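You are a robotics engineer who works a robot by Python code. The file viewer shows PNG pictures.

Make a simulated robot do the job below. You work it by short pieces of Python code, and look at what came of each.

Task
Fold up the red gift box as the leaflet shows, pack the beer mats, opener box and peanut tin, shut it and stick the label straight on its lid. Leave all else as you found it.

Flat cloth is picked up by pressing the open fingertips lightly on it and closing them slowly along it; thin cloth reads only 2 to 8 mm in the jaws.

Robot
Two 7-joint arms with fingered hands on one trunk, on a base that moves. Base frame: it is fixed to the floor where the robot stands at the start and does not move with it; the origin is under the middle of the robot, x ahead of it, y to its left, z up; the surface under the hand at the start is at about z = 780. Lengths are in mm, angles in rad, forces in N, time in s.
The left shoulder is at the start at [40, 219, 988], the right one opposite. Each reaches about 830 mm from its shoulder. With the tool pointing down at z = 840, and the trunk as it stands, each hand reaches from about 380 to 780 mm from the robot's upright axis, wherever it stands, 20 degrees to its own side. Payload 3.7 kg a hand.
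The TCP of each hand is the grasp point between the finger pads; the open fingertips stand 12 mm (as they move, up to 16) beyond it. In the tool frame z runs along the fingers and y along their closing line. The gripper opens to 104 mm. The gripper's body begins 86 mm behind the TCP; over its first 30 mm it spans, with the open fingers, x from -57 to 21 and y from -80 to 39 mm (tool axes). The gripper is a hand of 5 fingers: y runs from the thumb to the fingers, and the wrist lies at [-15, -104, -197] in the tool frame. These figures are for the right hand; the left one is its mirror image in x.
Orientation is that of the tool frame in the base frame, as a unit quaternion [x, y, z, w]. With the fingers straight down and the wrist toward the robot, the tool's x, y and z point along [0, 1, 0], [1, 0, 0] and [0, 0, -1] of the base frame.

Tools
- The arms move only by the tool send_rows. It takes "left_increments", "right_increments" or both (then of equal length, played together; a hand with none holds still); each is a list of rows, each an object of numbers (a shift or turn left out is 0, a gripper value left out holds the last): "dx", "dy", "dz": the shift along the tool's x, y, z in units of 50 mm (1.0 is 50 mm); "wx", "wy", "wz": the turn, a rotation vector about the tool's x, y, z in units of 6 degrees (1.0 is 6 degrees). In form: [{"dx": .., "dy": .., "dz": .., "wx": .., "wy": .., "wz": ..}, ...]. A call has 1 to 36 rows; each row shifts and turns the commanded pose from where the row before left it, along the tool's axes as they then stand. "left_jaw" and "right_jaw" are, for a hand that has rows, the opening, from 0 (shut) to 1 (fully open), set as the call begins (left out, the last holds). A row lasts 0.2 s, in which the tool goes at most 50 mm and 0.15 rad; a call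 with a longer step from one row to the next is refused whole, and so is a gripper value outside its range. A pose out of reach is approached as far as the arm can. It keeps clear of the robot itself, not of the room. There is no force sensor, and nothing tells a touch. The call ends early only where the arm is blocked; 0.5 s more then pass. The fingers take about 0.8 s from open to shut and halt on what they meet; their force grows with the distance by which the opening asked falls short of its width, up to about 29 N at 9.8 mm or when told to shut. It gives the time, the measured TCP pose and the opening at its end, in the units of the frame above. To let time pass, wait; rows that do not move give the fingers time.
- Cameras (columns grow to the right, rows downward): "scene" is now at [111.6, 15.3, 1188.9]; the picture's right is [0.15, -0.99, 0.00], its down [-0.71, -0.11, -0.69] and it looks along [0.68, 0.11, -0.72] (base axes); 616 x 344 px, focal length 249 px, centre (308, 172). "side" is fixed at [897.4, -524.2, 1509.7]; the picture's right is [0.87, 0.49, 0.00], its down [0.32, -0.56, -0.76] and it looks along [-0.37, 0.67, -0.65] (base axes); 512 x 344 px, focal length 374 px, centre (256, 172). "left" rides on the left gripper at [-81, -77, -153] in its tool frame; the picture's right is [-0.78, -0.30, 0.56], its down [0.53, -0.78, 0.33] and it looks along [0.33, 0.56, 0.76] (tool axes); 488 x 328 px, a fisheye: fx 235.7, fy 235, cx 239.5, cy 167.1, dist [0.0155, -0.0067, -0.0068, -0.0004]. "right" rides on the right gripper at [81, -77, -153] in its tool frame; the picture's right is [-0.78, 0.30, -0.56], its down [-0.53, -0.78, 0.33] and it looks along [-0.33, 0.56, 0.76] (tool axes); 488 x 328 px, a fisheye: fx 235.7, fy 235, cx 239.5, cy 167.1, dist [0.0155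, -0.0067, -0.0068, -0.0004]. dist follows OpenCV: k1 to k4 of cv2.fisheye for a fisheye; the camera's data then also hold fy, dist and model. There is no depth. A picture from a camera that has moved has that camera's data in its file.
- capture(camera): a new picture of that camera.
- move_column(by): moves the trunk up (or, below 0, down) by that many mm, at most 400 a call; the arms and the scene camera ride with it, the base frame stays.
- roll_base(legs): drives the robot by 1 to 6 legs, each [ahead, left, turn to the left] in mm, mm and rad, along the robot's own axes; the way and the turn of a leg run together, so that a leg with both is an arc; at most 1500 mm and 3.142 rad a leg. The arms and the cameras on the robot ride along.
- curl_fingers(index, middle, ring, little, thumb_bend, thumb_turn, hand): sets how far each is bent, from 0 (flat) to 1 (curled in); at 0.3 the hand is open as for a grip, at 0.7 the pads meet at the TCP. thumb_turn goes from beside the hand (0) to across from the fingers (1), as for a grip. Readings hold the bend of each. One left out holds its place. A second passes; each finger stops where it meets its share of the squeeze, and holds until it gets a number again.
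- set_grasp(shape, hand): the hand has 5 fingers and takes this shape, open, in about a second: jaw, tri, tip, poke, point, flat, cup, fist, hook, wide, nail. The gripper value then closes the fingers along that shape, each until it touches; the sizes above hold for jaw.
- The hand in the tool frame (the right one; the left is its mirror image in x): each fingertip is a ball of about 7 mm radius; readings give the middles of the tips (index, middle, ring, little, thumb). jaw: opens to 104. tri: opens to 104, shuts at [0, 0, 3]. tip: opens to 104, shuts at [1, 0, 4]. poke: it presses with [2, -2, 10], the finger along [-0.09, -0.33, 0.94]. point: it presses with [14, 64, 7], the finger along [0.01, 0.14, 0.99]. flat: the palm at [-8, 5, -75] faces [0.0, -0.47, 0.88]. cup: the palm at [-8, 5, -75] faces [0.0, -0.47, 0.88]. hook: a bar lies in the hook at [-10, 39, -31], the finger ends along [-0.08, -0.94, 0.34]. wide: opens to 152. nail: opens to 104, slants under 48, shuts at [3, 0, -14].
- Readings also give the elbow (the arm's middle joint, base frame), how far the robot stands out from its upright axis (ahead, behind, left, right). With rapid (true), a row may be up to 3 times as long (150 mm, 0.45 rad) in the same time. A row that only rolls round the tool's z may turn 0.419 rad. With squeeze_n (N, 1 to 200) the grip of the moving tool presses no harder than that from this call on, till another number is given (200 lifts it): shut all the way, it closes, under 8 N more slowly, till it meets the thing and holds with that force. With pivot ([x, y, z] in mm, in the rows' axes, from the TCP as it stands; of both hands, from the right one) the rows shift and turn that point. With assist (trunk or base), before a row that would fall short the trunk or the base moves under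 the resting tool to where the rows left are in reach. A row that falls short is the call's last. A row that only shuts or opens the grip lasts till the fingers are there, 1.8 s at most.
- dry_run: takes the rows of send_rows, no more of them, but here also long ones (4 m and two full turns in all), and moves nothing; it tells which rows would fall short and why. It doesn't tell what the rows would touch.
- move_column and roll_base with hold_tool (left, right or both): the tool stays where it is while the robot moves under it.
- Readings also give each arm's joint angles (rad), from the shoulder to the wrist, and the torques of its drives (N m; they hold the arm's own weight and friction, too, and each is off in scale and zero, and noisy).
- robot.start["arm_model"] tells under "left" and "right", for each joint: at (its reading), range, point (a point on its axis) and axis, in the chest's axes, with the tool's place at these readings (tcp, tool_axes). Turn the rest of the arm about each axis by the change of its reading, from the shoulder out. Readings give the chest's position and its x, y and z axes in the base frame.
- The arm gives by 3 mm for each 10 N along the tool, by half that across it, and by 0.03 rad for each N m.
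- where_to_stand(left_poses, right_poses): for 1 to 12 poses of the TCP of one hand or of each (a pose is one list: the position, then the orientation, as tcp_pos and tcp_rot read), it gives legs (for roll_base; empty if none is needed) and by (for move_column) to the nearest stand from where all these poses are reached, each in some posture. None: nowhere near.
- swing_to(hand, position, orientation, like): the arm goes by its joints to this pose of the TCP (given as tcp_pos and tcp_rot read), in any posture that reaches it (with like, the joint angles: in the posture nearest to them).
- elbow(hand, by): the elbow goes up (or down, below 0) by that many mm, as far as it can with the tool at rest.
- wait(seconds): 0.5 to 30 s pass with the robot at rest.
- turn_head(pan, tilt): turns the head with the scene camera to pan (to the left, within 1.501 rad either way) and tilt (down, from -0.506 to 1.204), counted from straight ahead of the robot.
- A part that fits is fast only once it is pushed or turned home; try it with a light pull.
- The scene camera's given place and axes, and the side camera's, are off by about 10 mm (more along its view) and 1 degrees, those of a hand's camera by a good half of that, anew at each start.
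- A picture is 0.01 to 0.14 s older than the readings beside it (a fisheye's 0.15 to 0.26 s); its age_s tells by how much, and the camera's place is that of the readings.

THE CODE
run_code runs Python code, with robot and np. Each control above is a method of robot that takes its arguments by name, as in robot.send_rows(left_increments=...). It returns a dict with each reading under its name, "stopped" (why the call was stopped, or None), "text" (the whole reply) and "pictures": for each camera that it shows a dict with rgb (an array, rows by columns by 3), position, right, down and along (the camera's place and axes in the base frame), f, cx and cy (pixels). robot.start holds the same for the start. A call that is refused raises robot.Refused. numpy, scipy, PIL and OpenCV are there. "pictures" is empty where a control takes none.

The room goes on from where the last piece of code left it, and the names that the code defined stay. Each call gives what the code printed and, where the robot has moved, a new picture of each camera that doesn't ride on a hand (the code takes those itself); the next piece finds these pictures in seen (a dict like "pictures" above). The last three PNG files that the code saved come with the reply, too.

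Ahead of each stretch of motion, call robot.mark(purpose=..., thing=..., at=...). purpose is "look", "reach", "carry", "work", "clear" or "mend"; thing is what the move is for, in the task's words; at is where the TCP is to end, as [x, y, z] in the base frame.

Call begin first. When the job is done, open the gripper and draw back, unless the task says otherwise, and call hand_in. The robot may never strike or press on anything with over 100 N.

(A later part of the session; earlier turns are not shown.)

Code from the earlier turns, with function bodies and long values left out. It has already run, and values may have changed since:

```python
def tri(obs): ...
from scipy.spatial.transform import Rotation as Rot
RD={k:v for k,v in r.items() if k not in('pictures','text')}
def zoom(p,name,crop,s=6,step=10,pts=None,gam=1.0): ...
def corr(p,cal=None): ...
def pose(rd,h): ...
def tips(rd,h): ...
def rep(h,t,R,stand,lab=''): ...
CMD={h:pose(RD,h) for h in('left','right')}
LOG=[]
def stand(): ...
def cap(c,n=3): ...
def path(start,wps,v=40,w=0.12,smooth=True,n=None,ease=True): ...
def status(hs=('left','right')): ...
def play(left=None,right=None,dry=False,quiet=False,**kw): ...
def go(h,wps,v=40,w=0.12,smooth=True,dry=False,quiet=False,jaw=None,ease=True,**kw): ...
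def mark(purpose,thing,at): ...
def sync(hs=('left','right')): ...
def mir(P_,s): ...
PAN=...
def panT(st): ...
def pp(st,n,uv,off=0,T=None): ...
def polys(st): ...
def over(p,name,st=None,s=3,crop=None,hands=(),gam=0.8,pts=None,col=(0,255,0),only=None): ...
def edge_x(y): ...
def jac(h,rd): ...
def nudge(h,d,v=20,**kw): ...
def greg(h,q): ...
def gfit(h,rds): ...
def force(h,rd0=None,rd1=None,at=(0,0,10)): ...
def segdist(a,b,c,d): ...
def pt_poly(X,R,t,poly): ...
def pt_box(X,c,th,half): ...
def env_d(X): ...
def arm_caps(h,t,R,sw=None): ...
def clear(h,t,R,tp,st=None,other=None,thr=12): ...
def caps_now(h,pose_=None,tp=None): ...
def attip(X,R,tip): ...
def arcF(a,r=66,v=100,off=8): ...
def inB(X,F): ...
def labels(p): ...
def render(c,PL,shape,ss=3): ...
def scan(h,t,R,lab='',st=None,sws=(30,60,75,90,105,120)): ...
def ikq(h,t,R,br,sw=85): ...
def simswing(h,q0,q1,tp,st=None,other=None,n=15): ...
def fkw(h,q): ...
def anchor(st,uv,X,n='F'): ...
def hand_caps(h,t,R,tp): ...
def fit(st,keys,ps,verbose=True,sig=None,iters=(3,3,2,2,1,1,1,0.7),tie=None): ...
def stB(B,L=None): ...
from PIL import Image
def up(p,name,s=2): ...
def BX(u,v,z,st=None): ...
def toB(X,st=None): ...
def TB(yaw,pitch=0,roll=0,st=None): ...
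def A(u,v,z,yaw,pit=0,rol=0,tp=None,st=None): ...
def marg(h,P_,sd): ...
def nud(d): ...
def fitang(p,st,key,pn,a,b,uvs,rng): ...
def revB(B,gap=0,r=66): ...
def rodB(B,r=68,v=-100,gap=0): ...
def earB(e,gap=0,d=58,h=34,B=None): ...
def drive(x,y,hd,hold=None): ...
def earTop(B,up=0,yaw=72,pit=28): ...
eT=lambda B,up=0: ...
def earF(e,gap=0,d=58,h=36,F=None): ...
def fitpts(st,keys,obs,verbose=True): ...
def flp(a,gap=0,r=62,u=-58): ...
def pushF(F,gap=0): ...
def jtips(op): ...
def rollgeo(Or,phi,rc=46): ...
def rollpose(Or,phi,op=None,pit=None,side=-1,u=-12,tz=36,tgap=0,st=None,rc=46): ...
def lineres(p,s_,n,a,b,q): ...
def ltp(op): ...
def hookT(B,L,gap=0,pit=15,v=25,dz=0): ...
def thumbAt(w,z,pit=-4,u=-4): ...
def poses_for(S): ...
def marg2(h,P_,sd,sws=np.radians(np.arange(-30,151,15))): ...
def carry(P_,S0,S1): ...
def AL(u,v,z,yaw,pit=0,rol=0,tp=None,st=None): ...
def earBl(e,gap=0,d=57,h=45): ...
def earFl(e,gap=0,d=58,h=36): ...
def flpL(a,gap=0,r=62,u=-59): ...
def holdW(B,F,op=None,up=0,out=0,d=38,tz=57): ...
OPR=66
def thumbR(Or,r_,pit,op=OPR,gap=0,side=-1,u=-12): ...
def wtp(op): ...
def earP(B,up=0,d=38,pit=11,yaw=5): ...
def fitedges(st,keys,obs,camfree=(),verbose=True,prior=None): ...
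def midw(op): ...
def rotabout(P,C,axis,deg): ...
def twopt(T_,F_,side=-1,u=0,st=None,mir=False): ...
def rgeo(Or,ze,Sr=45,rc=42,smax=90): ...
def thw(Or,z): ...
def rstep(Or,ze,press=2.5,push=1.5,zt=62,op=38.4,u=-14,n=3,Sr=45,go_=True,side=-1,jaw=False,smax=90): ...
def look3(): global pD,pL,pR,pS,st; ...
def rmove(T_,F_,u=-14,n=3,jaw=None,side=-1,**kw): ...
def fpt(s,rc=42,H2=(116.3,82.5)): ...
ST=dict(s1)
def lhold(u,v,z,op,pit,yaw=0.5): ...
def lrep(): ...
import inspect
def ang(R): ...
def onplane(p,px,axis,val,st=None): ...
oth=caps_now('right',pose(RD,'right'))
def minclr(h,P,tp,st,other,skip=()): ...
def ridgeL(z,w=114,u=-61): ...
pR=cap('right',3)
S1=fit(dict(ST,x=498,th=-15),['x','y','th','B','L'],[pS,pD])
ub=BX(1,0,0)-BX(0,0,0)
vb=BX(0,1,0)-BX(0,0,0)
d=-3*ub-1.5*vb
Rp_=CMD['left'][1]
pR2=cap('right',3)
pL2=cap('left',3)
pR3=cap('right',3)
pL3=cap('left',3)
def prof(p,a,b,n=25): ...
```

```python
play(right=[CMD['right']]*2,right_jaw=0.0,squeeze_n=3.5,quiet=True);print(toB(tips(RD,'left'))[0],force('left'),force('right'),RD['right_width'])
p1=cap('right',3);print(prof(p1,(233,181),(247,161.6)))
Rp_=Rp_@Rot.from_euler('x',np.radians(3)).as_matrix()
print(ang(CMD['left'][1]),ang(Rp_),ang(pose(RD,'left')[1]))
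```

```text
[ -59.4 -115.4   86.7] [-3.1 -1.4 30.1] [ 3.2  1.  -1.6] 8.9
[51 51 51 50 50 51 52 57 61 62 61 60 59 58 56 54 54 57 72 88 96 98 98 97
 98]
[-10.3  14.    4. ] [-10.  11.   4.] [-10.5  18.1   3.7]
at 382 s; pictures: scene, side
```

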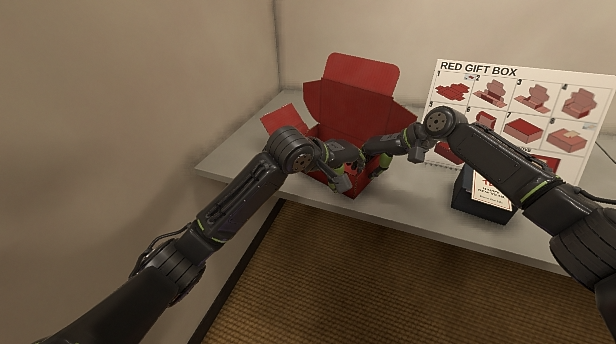

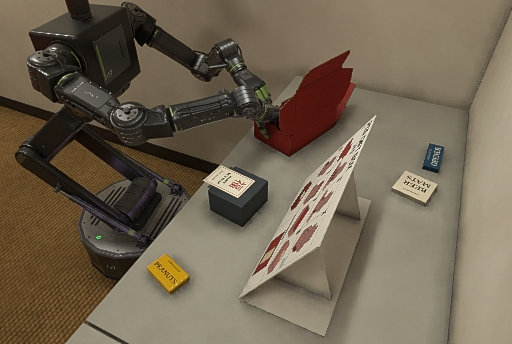

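```python
go('left',[ridgeL(52,112.5,-61)],v=4,quiet=True);print(toB(tips(RD,'left'))[0],force('left'),force('right'),RD['right_width'],RD['left_fingertips'][0])
p2=cap('right',3);print(prof(p2,(233,181),(247,161.6)))
zoom(p2,'a.png',(170,100,270,190),10,5,gam=0.6)
```

```text
[ -58.2 -116.2   84.8] [-1.4 -2.3 36.4] [ 2.8  1.8 -1.5] 9.9 [-6.3, 39.1, 2.9]
[48 48 48 47 47 48 50 54 56 56 55 54 52 51 50 49 51 62 78 89 94 94 94 94
 96]
at 383 s; pictures: scene, side, a.png
```

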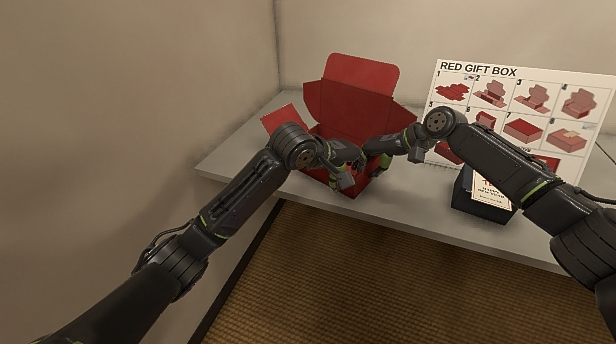

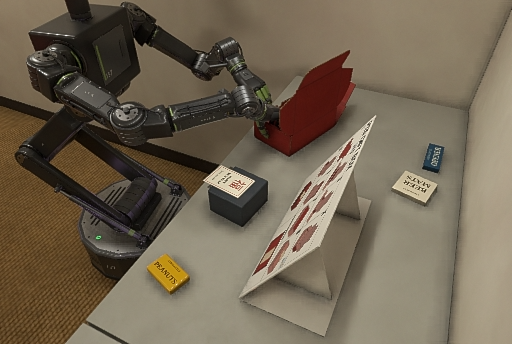

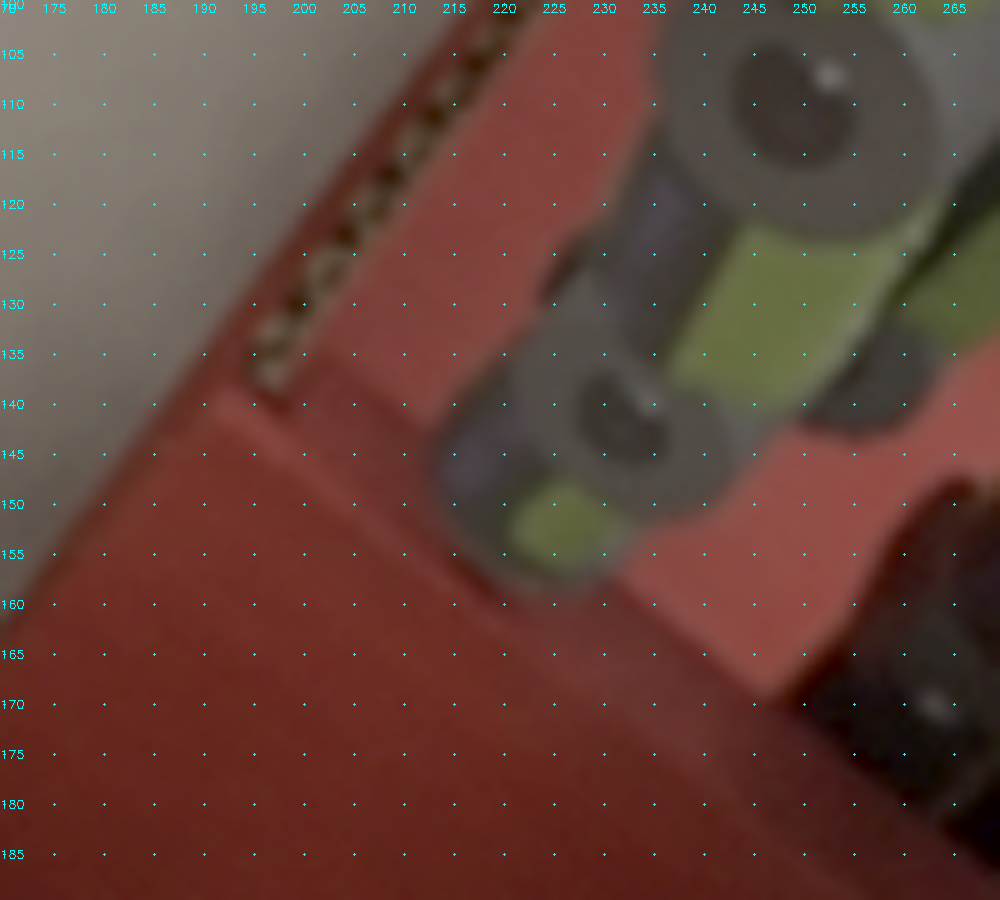

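```python
mark('clear','red gift box: ridge of right side wall',ridgeL(110,105,-64)[0])
go('left',[ridgeL(88,114,-61),ridgeL(110,105,-64)],v=14,quiet=True);print(toB(tips(RD,'left'))[0],force('left'),force('right'),RD['right_width'])
p3=cap('right',3);print(prof(p3,(233,181),(247,161.6)))
zoom(p3,'a.png',(170,100,270,190),10,5,gam=0.6)
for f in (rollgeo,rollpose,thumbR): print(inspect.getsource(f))
print(type(LOG),len(LOG),LOG[-1].keys() if isinstance(LOG[-1],dict) else type(LOG[-1]))
```

```text
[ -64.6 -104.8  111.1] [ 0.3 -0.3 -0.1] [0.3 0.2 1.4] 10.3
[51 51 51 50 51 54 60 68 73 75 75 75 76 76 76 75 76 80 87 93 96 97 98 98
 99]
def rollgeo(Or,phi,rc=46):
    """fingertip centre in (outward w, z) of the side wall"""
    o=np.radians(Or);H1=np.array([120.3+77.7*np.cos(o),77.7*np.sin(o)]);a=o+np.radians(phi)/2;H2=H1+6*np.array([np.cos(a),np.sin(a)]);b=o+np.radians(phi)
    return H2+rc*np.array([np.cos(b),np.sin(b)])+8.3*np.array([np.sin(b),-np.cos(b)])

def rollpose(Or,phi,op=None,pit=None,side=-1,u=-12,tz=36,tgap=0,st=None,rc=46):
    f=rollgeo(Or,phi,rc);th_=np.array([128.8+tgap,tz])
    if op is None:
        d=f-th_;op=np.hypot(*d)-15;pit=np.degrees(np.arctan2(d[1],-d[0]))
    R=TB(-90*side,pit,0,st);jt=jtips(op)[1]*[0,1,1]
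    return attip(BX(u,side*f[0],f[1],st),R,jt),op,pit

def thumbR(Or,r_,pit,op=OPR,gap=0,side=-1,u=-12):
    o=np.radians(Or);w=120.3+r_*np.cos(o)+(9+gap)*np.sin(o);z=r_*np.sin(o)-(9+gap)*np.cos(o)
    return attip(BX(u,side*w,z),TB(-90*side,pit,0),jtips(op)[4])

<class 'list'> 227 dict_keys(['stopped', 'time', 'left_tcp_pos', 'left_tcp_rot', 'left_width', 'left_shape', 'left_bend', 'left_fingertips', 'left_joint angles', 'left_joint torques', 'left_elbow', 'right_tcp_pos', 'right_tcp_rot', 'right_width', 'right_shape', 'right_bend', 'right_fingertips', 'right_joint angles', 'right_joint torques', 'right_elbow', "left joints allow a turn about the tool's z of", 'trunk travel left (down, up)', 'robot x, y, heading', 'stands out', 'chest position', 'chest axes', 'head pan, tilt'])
at 385 s; pictures: scene, side, a.png
```

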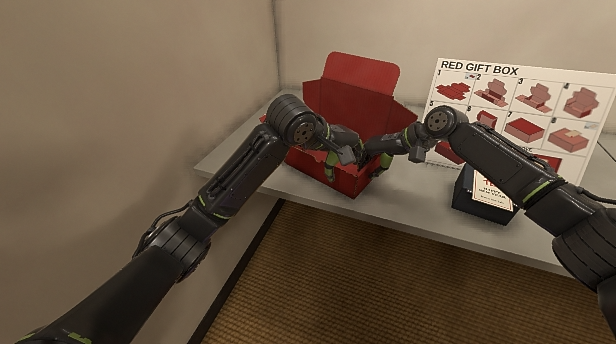

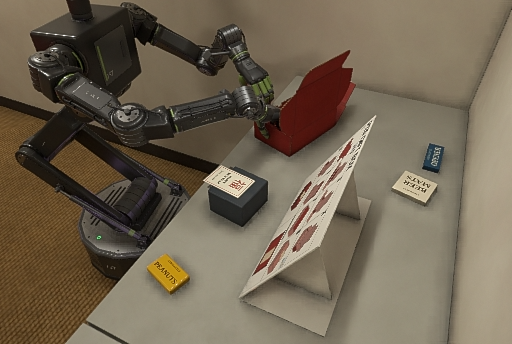

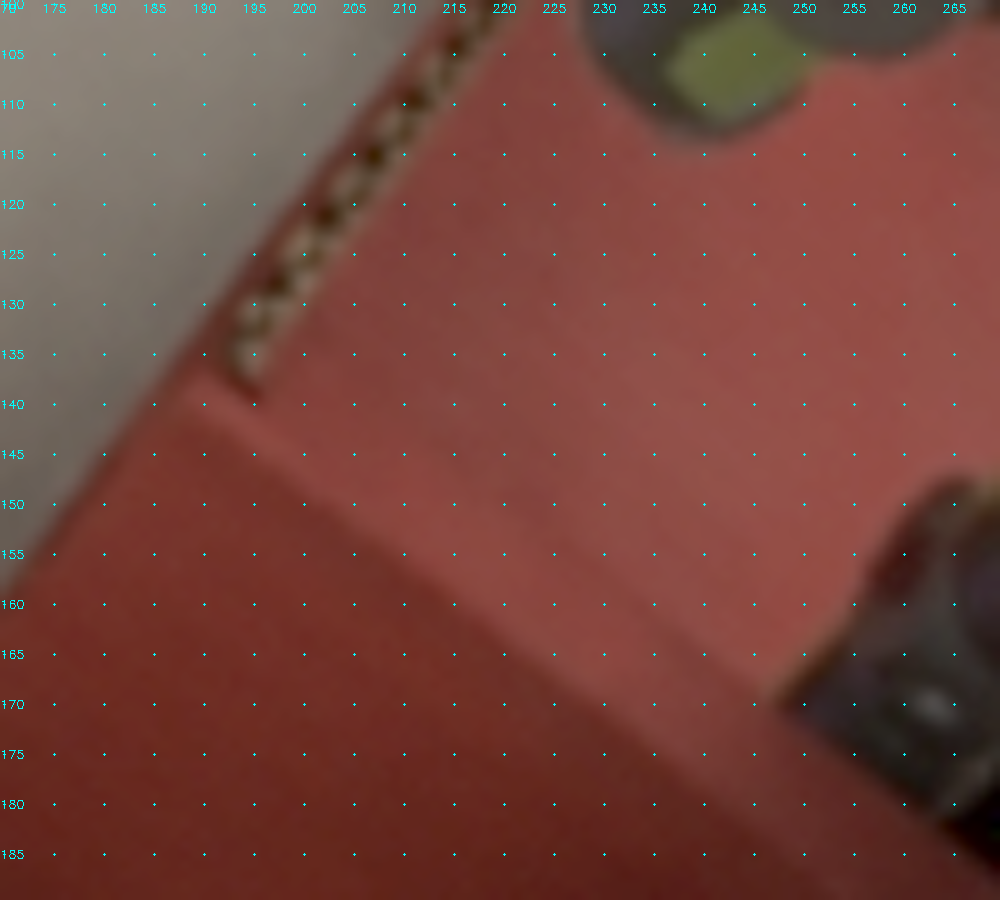

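```python
S0=dict(ST,x=476.3,y=458,th=-10.2)
for i,r_ in enumerate(LOG):
    if 300<r_['time']<352:
        t,R=pose(r_,'right');tb=toB(tips(r_,'right'),S0)
        Q=Rot.from_euler('z',-S0['th'],degrees=True).as_matrix()@R
        print(i,r_['time'],'op',r_['right_width'],'yaw/pit',np.round(np.degrees([np.arctan2(Q[1,1],Q[0,1]),np.arcsin(Q[2,1])])),'F',tb[1].round().tolist(),'T',tb[4].round().tolist(),force('right',rd1=r_))
print(OPR)
```

```text
162 300.9 op 47.2 yaw/pit [103.  30.] F [-1.0, -109.0, 66.0] T [-1.0, -163.0, 36.0] [0.2 0.4 0.8]
163 302.4 op 46.1 yaw/pit [103.  30.] F [-1.0, -109.0, 68.0] T [-1.0, -162.0, 37.0] [0.5 0.1 0.9]
164 303.8 op 47.2 yaw/pit [103.  30.] F [-2.0, -109.0, 68.0] T [0.0, -163.0, 36.0] [0.7 0.4 0.5]
165 305.6 op 46.9 yaw/pit [103.  30.] F [-2.0, -109.0, 68.0] T [-0.0, -162.0, 36.0] [-0.4  0.4  0.3]
166 306.5 op 47.2 yaw/pit [103.  30.] F [-2.0, -109.0, 68.0] T [-1.0, -163.0, 38.0] [ 0.1 -0.3  0.5]
167 307.9 op 47.0 yaw/pit [103.  30.] F [-2.0, -111.0, 69.0] T [-1.0, -165.0, 36.0] [ 0.2 -0.4  0.9]
168 309.8 op 48.0 yaw/pit [98. 26.] F [-2.0, -103.0, 64.0] T [-6.0, -160.0, 36.0] [-0.  -3.2  1.6]
169 310.7 op 41.1 yaw/pit [97. 21.] F [-5.0, -104.0, 59.0] T [-8.0, -156.0, 39.0] [ 1.1 -0.9  5.3]
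170 311.6 op 42.9 yaw/pit [97. 14.] F [-5.0, -102.0, 59.0] T [-9.0, -158.0, 44.0] [ 2.2  1.7 13.8]
171 312.7 op 44.1 yaw/pit [96. 28.] F [3.0, -109.0, 81.0] T [-2.0, -161.0, 52.0] [-0.1 -0.7 -0.6]
172 313.8 op 45.0 yaw/pit [96. 21.] F [4.0, -101.0, 76.0] T [-2.0, -157.0, 53.0] [-0.6 -2.8 -0.8]
173 315.6 op 31.5 yaw/pit [96. 13.] F [8.0, -114.0, 78.0] T [2.0, -162.0, 69.0] [-0.2 -1.1  0.9]
174 317.0 op 41.6 yaw/pit [96.  4.] F [8.0, -97.0, 72.0] T [1.0, -156.0, 68.0] [-1.4 -4.9  1.3]
175 318.4 op 38.9 yaw/pit [96. 18.] F [7.0, -100.0, 86.0] T [1.0, -150.0, 71.0] [-1.  -4.  -0.3]
176 320.0 op 40.7 yaw/pit [ 96. -11.] F [8.0, -93.0, 63.0] T [3.0, -149.0, 72.0] [-2.2 -0.3  8.1]
177 321.1 op 38.9 yaw/pit [ 96. -15.] F [7.0, -87.0, 60.0] T [2.0, -144.0, 74.0] [-2.6 -4.5 12.3]
178 324.1 op 37.7 yaw/pit [ 96. -15.] F [8.0, -84.0, 60.0] T [3.0, -140.0, 76.0] [-0.6 -3.6 13. ]
179 325.2 op 37.4 yaw/pit [ 96. -15.] F [9.0, -84.0, 59.0] T [3.0, -139.0, 76.0] [ 0.2 -2.6 13.2]
180 327.6 op 39.9 yaw/pit [95. 18.] F [7.0, -97.0, 88.0] T [1.0, -150.0, 72.0] [ 0.1  0.3 -0.1]
181 329.3 op 39.8 yaw/pit [95. 18.] F [7.0, -100.0, 91.0] T [1.0, -153.0, 74.0] [ 0.3 -0.3  0.4]
182 331.9 op 39.5 yaw/pit [90. 27.] F [-7.0, -97.0, 86.0] T [-18.0, -145.0, 62.0] [-0.7 -0.4  1.7]
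183 333.0 op 38.9 yaw/pit [90. 17.] F [-4.0, -87.0, 83.0] T [-15.0, -140.0, 68.0] [1.  2.  7.8]
184 334.1 op 38.8 yaw/pit [89. 18.] F [-4.0, -83.0, 81.0] T [-15.0, -134.0, 65.0] [-0.  -1.   4.4]
185 335.2 op 40.6 yaw/pit [90. 17.] F [-3.0, -72.0, 78.0] T [-15.0, -126.0, 62.0] [-1.2 -3.8  1.7]
186 336.1 op 35.3 yaw/pit [89. 15.] F [-3.0, -81.0, 70.0] T [-15.0, -124.0, 58.0] [-1.1 -8.8  8.9]
187 337.0 op 34.6 yaw/pit [89. 12.] F [-3.0, -82.0, 61.0] T [-15.0, -125.0, 52.0] [-1.1 -5.2  5.4]
188 337.9 op 28.1 yaw/pit [89. 12.] F [-2.0, -92.0, 55.0] T [-13.0, -124.0, 50.0] [-2.  -9.1  7.4]
189 339.3 op 26.7 yaw/pit [89. 12.] F [-4.0, -87.0, 55.0] T [-16.0, -129.0, 46.0] [0.6 1.2 1.4]
190 340.8 op 24.0 yaw/pit [89. 12.] F [-4.0, -87.0, 56.0] T [-15.0, -127.0, 46.0] [0.1 0.7 1.3]
191 342.8 op 26.1 yaw/pit [89. 12.] F [-4.0, -87.0, 55.0] T [-15.0, -127.0, 46.0] [0.1 0.3 1.3]
192 344.1 op 26.1 yaw/pit [89. 12.] F [-4.0, -87.0, 55.0] T [-16.0, -127.0, 46.0] [0.8 0.5 1. ]
193 345.2 op 26.1 yaw/pit [89. 12.] F [-4.0, -87.0, 56.0] T [-16.0, -127.0, 46.0] [0.5 0.9 1. ]
194 346.1 op 26.0 yaw/pit [89. 12.] F [-4.0, -87.0, 56.0] T [-16.0, -127.0, 46.0] [0.6 0.5 1.3]
195 347.1 op 26.0 yaw/pit [89. 12.] F [-4.0, -87.0, 56.0] T [-16.0, -128.0, 46.0] [0.8 0.6 1.3]
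196 350.2 op 26.0 yaw/pit [89. 12.] F [-4.0, -88.0, 56.0] T [-16.0, -129.0, 46.0] [0.8 0.8 1. ]
197 351.1 op 26.0 yaw/pit [89. 12.] F [-4.0, -88.0, 55.0] T [-16.0, -129.0, 46.0] [0.1 1.3 0.7]
198 351.9 op 26.0 yaw/pit [89. 12.] F [-4.0, -88.0, 55.0] T [-16.0, -129.0, 46.0] [0.  0.5 1.5]
66
at 385 s; pictures: none, as the robot has not moved
```

```python
print(stand(),RD['stands out'],RD['trunk travel left (down, up)'],RD['robot x, y, heading'])
def lroll(phi,rc,tz,st,u=-12,Or=90,tw=128.5):
    f=rollgeo(Or,phi,rc);return twopt((tw,tz),tuple(f),1,u,st)
for th,bx,by,sx,sy,hd in ((20,500,455,-40,255,20),(30,505,455,-30,225,25),(15,500,455,10,270,18)):
    S=dict(ST,x=bx,y=by,th=th,Ol=90);sd=(sx,sy,np.radians(hd),1043)
    print('---',th,bx,by,sd)
    for phi,rc,tz in ((45,45,60),(70,45,58),(100,42,56),(135,40,48),(175,40,42)):
        P,o_,p_=lroll(phi,rc,tz,S);rep('left',*P,sd,f'{phi} op{o_:.0f} p{p_:.0f}')
    rep('right',*carry(CMD['right'],ST,S),sd,'pinch')
```

```text
(-166.4, 242.4, np.float64(0.2420441288298292), 1041.7) [698.0, 406.0, 360.0, 391.0] [-281.0, 190.0] [-171.2, 240.0, 0.242]
--- 20 500 455 (-40, 255, np.float64(0.3490658503988659), 1043)
45 op56 p59 l wristloc [ 579.  340. -157.] d=576  sw -30..142 best 38 m=0.48 q=[ 0.9  0.4 -0.5  0.8  2.3 -1.5 -1.5] wallgap 142..287
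70 op55 p43 l wristloc [ 579.  320. -104.] d=560  sw -22..135 best 53 m=0.58 q=[ 1.   0.5 -0.8  1.   2.3 -1.4 -1.4] wallgap 134..292
100 op47 p25 l wristloc [579. 285. -55.] d=547  sw -15..135 best 60 m=0.66 q=[ 1.2  0.5 -0.9  1.1  2.1 -1.3 -1.2] wallgap 134..296
135 op34 p11 l wristloc [579. 250. -32.] d=542  sw -7..112 best 75 m=0.73 q=[ 1.4  0.6 -1.3  1.1  2.1 -1.3 -1.2] wallgap 144..296
175 op11 p-7 l wristloc [579. 198.  -9.] d=541  sw 7..135 best 90 m=0.74 q=[ 1.5  0.5 -1.6  1.1  2.  -1.3 -1. ] wallgap 164..285
pinch      r wristloc [ 592. -246.  -35.] d=555  sw 0..120 best 82 m=0.70 q=[ 1.4  0.5 -1.4  1.   2.2 -1.3 -1.3] 
--- 30 505 455 (-30, 225, np.float64(0.4363323129985824), 1043)
45 op56 p59 l wristloc [ 556.  318. -157.] d=550  sw -30..135 best 30 m=0.62 q=[ 0.8  0.4 -0.3  1.   2.2 -1.4 -1.4] wallgap 144..331
70 op55 p43 l wristloc [ 557.  298. -104.] d=535  sw -30..135 best 45 m=0.74 q=[ 0.9  0.5 -0.6  1.1  2.1 -1.3 -1.3] wallgap 142..343
100 op47 p25 l wristloc [560. 263. -55.] d=527  sw -22..135 best 60 m=0.80 q=[ 1.1  0.6 -0.9  1.2  2.  -1.2 -1.1] wallgap 145..343
135 op34 p11 l wristloc [564. 228. -32.] d=526  sw -15..112 best 75 m=0.84 q=[ 1.3  0.6 -1.3  1.2  2.  -1.2 -1. ] wallgap 157..341
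175 op11 p-7 l wristloc [568. 176.  -9.] d=531  sw 0..135 best 90 m=0.81 q=[ 1.5  0.5 -1.6  1.2  2.  -1.2 -0.9] wallgap 180..326
pinch      r wristloc [ 620. -264.  -35.] d=584  sw -7..120 best 82 m=0.53 q=[ 1.5  0.4 -1.4  0.7  2.2 -1.5 -1.5] 
--- 15 500 455 (10, 270, np.float64(0.3141592653589793), 1043)
45 op56 p59 l wristloc [ 544.  361. -157.] d=548  sw -15..135 best 38 m=0.45 q=[ 0.8  0.5 -0.4  1.   2.3 -1.6 -1.4] wallgap 106..269
70 op55 p43 l wristloc [ 543.  341. -104.] d=529  sw -7..135 best 53 m=0.58 q=[ 0.9  0.6 -0.7  1.2  2.3 -1.4 -1.4] wallgap 99..261
100 op47 p25 l wristloc [541. 305. -55.] d=513  sw 0..135 best 68 m=0.65 q=[ 1.2  0.7 -1.   1.3  2.2 -1.3 -1.2] wallgap 97..255
135 op34 p11 l wristloc [539. 270. -32.] d=504  sw 7..112 best 75 m=0.73 q=[ 1.3  0.7 -1.2  1.3  2.1 -1.3 -1.1] wallgap 105..249
175 op11 p-7 l wristloc [536. 219.  -9.] d=498  sw 22..135 best 90 m=0.76 q=[ 1.5  0.7 -1.6  1.4  2.  -1.2 -1. ] wallgap 122..229
pinch      r wristloc [ 526. -225.  -35.] d=489  sw 7..120 best 82 m=0.80 q=[ 1.4  0.7 -1.4  1.4  2.1 -1.1 -1. ]
at 385 s; pictures: none, as the robot has not moved
```

```python
V=(BX(-85,75,135),TB(-40,12,0))
print(clear('left',*V,ltp(60),ST,oth));rep('left',*V,stand())
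mark('reach','red gift box: left side wall',V[0])
go('left',[ridgeL(135,60,-80),V],v=45,quiet=True)
pa=cap('left',4)
mark('clear','red gift box: right side wall',CMD['right'][0])
play(right=[CMD['right']],right_jaw=24/104,quiet=True);print(toB(tips(RD,'right'))[[1,4]],force('right'))
pb=cap('left',1);pb=cap('left',4)
Image.fromarray(np.concatenate([zoom(p,None,(200,40,400,260),3,10,gam=0.55) for p in (pa,pb)],1)).save('a.png')
p4=cap('right',3);print(prof(p4,(233,181),(247,161.6)));zoom(p4,'b.png',(100,0,400,260),4,10,gam=0.6)
```

```text
l wristloc [621. 302.  46.] d=590  sw -30..112 best 60 m=0.63 q=[ 1.5  0.4 -1.   0.7  1.8 -1.4 -1. ] wallgap 203..315
[[  -0.4 -100.9   39.7]
 [  -7.4 -141.    37.1]] [0.1 0.2 0.2]
[51 51 51 50 50 52 58 66 74 78 78 79 80 80 79 77 75 71 67 68 71 78 83 88
 92]
at 388 s; pictures: scene, side, a.png, b.png
```

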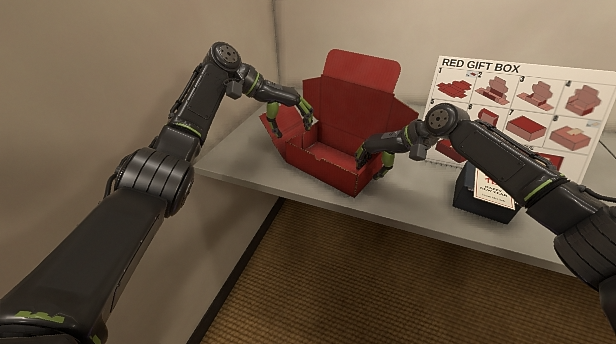

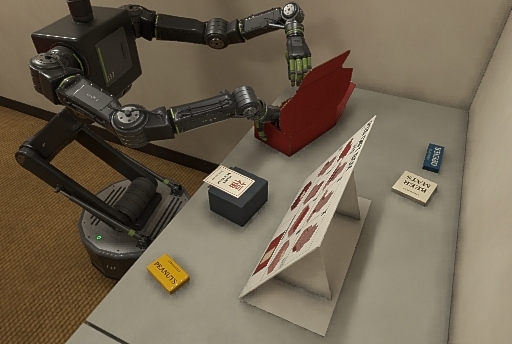

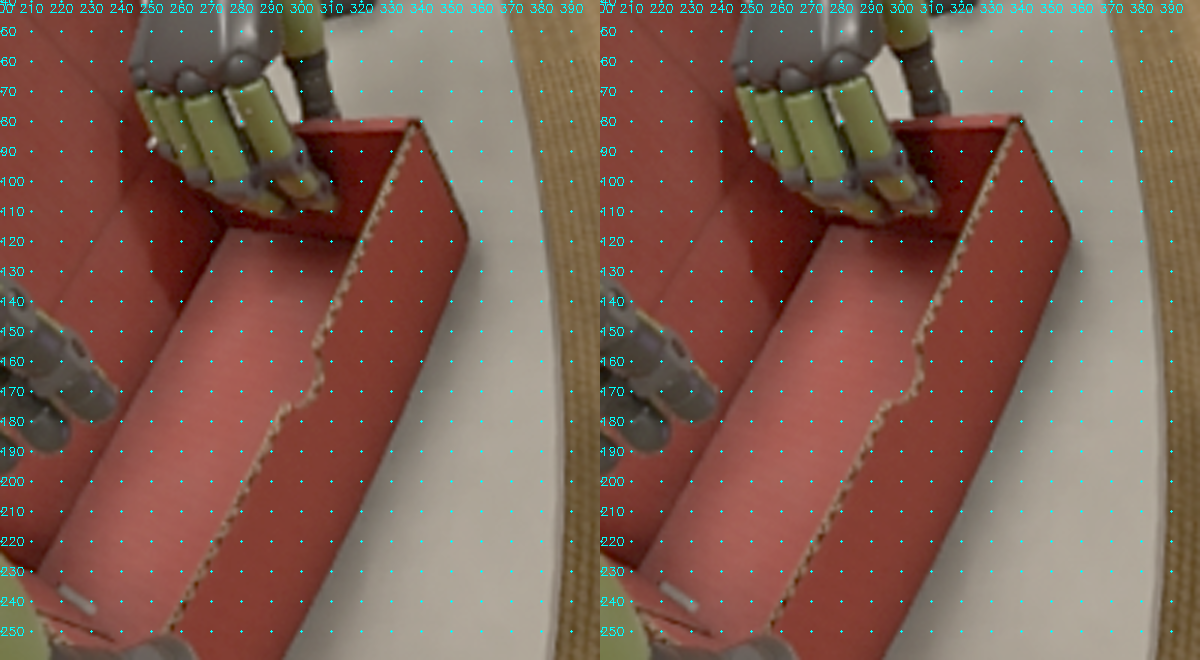

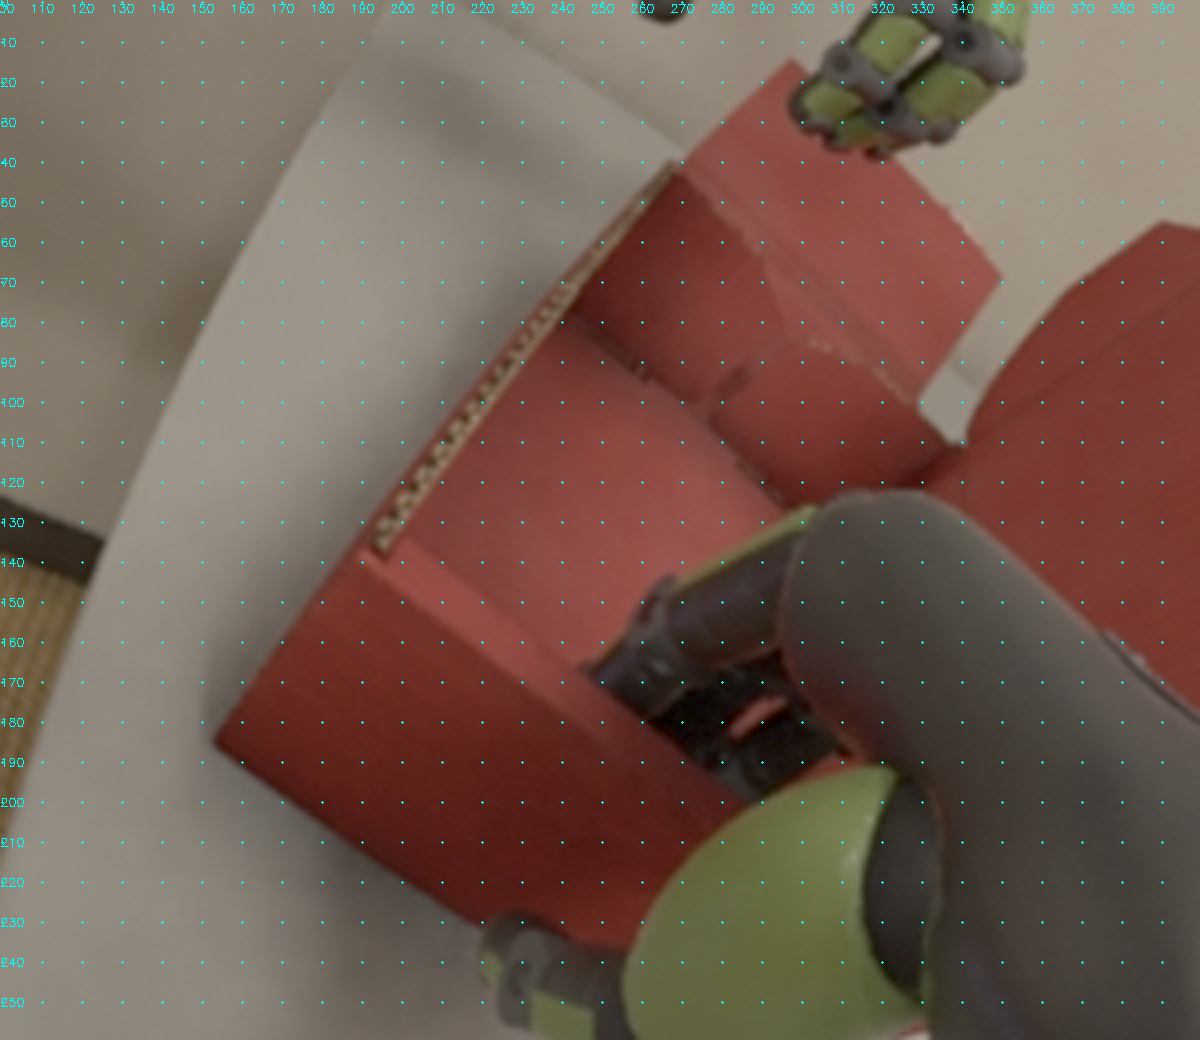

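```python
ST.update(Sr=88,Ir=92,Or=90)
pS=cap('scene',4);pD=cap('side',4)
S1=fit(dict(ST),['x','y','th','B','L','F','Ol','Dl','Dr','T'],[pS,pD])
over(pb,'a.png',S1,s=3,crop=(60,0,460,328),gam=0.6,only=['F','B','L','Dl','Dr','Ol','eBl','eFl'])
over(p4,'b.png',S1,s=3,crop=(100,0,488,328),gam=0.6,only=['F','B','L','Dl','Ol','Il','eBl','eFl'])
print({k:PAN[k] for k in('L','T','Dl','Ol','Sl','Il')})
```

```text
{'x': 498.7, 'y': 463.0, 'th': -15.1, 'B': 92.1, 'L': -2.7, 'F': 96.3, 'Ol': 47.4, 'Dl': -1.4, 'Dr': -0.5, 'T': -24.8}
{'L': ('B', (153, 0), (1, 0), [(153, -110), (303, -110), (303, 110), (153, 110)]), 'T': ('L', (303, 0), (1, 0), [(303, -107), (358, -104), (369, -98), (373, -87), (373, 87), (369, 98), (358, 104), (303, 107)]), 'Dl': ('L', (0, 110), (0, 1), [(156, 110), (160, 130), (176, 150), (198, 167), (228, 179), (272, 179), (295, 110)]), 'Ol': ('bot', (0, 120.3), (0, 1), [(-76.5, 120.3), (-76.5, 198), (76.5, 198), (76.5, 120.3)]), 'Sl': ('Ol', (0, 198), (0, 1), [(-74, 198), (-74, 204), (74, 204), (74, 198)]), 'Il': ('Sl', (0, 204), (0, 1), [(-74, 204), (-71, 279), (71, 279), (74, 204)])}
at 388 s; pictures: a.png, b.png
```

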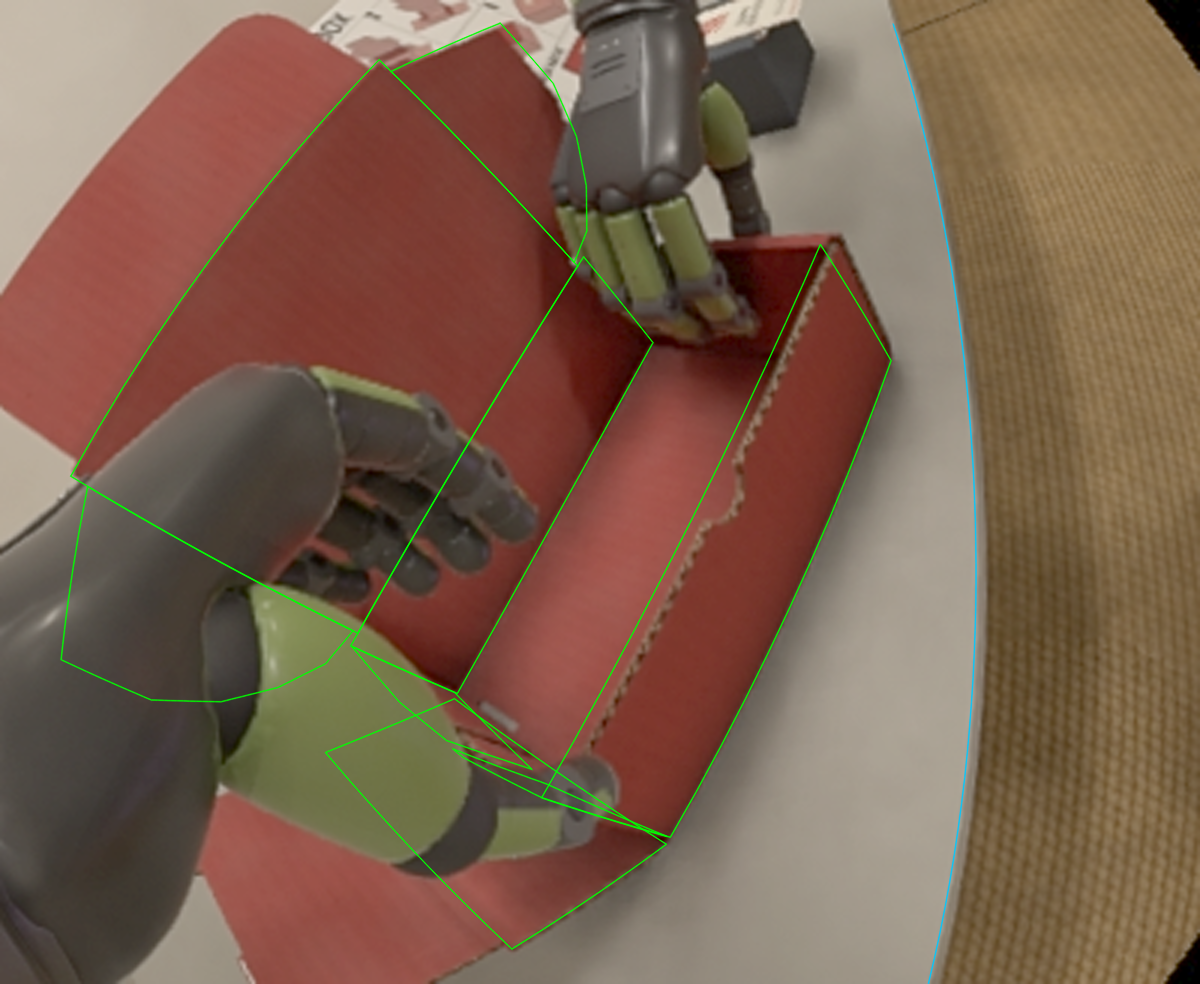

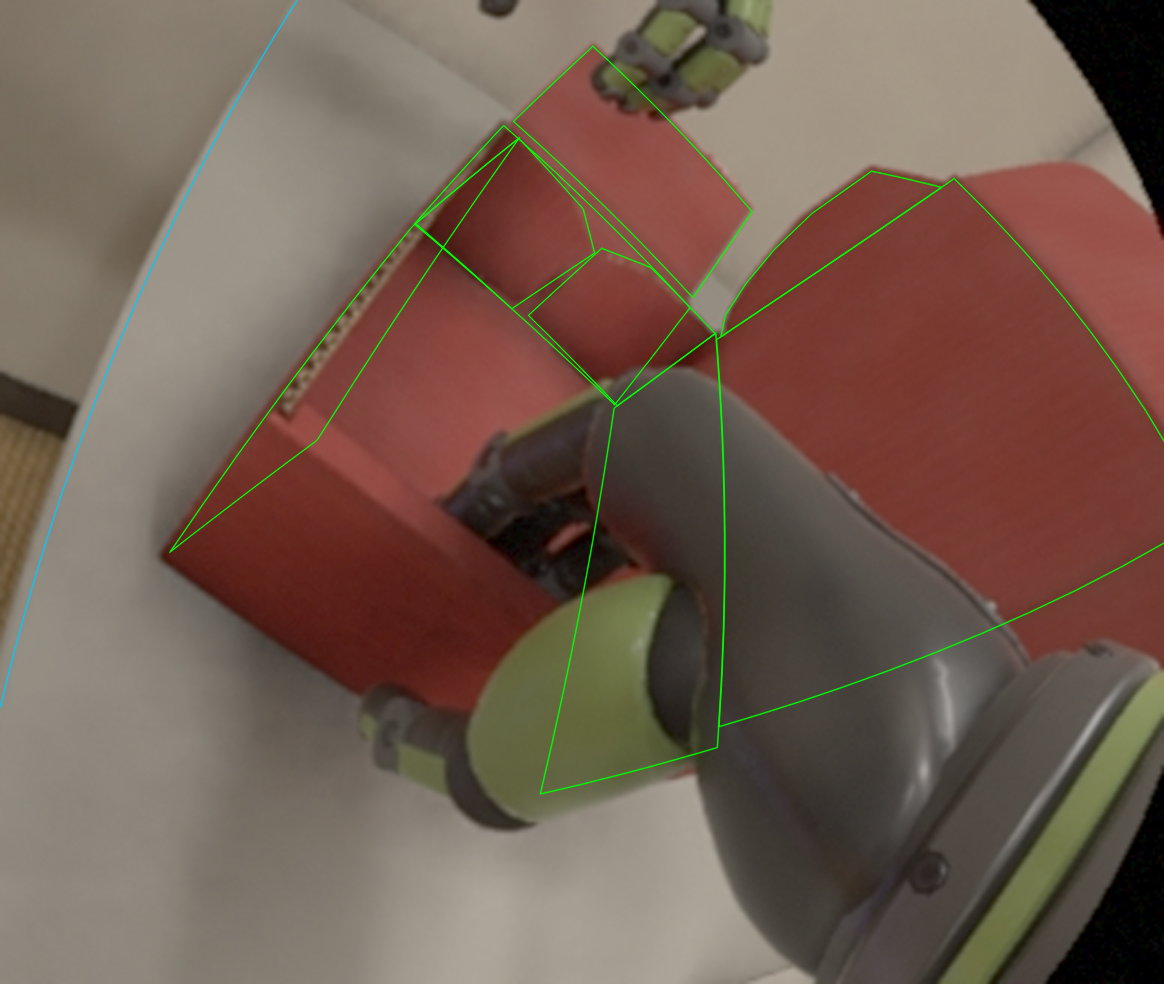

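```python
ST.update(B=91,L=-2.7,F=91.5,Ol=48,T=-24.5)
Rl=TB(-15,32,0);tm=ltp(60)[1]
Pa=attip(BX(55,20,203),Rl,tm);Pb=attip(BX(84,20,205),Rl,tm)
oth=caps_now('right',pose(RD,'right'))
for P in (Pa,Pb): print(clear('left',*P,ltp(60),ST,oth));rep('left',*P,stand())
mark('work','red gift box: lid, tip it back clear of the left wall',Pb[0])
pD0=cap('side',4)
ps=path(CMD['left'],[Pa],v=45)+path(Pa,[Pb],n=3)
play(left=ps,quiet=True);print(force('left'),toB(tips(RD,'left'))[1])
pS=cap('scene',4);pD=cap('side',4)
S1=fit(dict(ST,B=88),['x','y','th','B','L'],[pS,pD])
p4=cap('right',3);over(p4,'b.png',dict(ST,B=88),s=3,crop=(100,0,488,328),gam=0.6,only=['B','L','Dl','eBl'])
```

```text
l wristloc [594. 208.  42.] d=557  sw -30..142 best 82 m=0.85 q=[ 1.6  0.4 -1.4  1.   1.9 -0.5 -0.5] wallgap 205..391
f0/L:-8 f1/L:-8 f3/L:-8 f3/T:-8 f2/T:-8 f1/T:-7 f2/L:-5
           l wristloc [619. 194.  44.] d=582  sw -30..142 best 82 m=0.71 q=[ 1.6  0.3 -1.4  0.7  2.1 -0.6 -0.6] wallgap 243..380
[-0.4 -0.3 -0.1] [ 84.4  17.9 204.2]
{'x': 500.4, 'y': 463.6, 'th': -15.9, 'B': 88.4, 'L': -3.6}
at 390 s; pictures: scene, side, b.png
```

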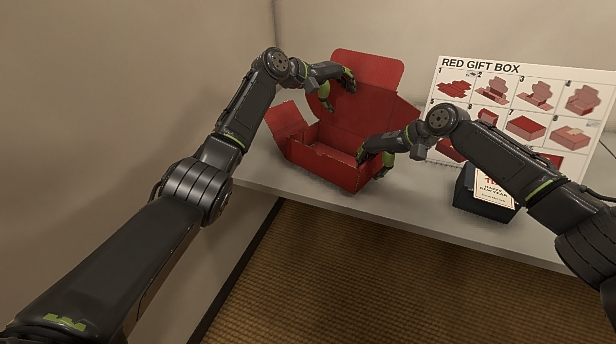

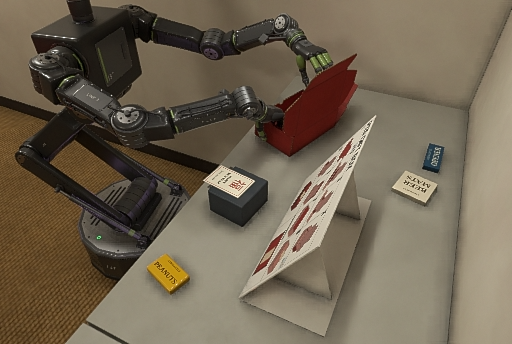

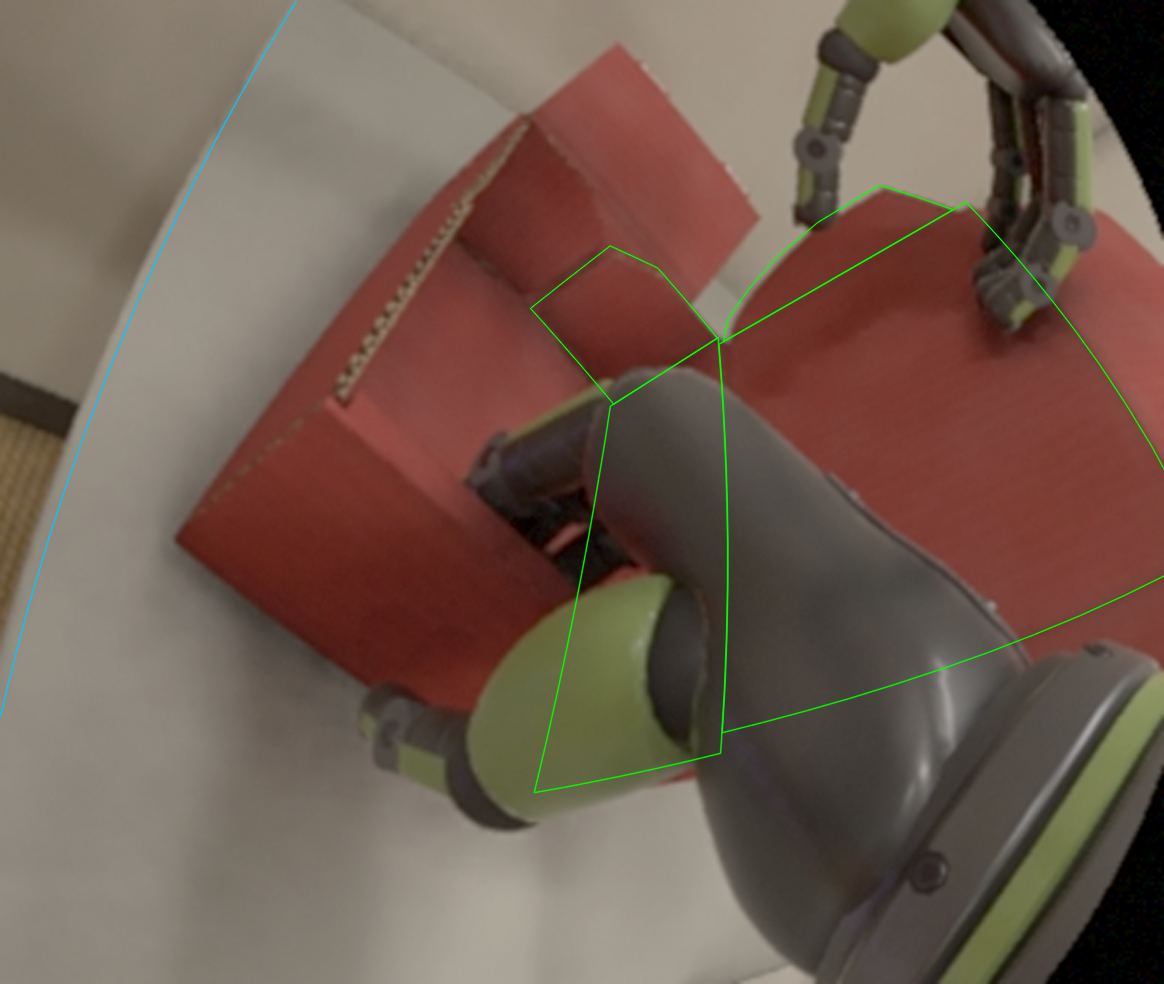

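```python
V=(BX(-50,95,215),TB(-25,25,0))
mark('clear','red gift box: lid',V[0])
ps=path(CMD['left'],[attip(BX(64,20,205),Rl,tm)],n=3);ps+=path(ps[-1],[V],v=40)
play(left=ps,quiet=True)
pS=cap('scene',4);pD=cap('side',4)
S1=fit(dict(ST,B=90),['x','y','th','B','L'],[pS,pD])
p4=cap('right',3);over(p4,'b.png',dict(S1,F=91.5),s=3,crop=(100,0,488,328),gam=0.6,only=['B','L','Dl','eBl','Or','F'])
print(toB(tips(RD,'right'),S1),toB(CMD['right'][0],S1))
```

```text
{'x': 498.7, 'y': 463.2, 'th': -15.1, 'B': 91.5, 'L': -2.4}
[[ -19.1 -104.6   42.5]
 [  -2.9 -102.4   42.1]
 [  14.6 -100.3   45.8]
 [  29.7 -101.1   59.8]
 [  -9.9 -142.4   39.5]] [ -12.6 -122.7   44. ]
at 392 s; pictures: scene, side, b.png
```

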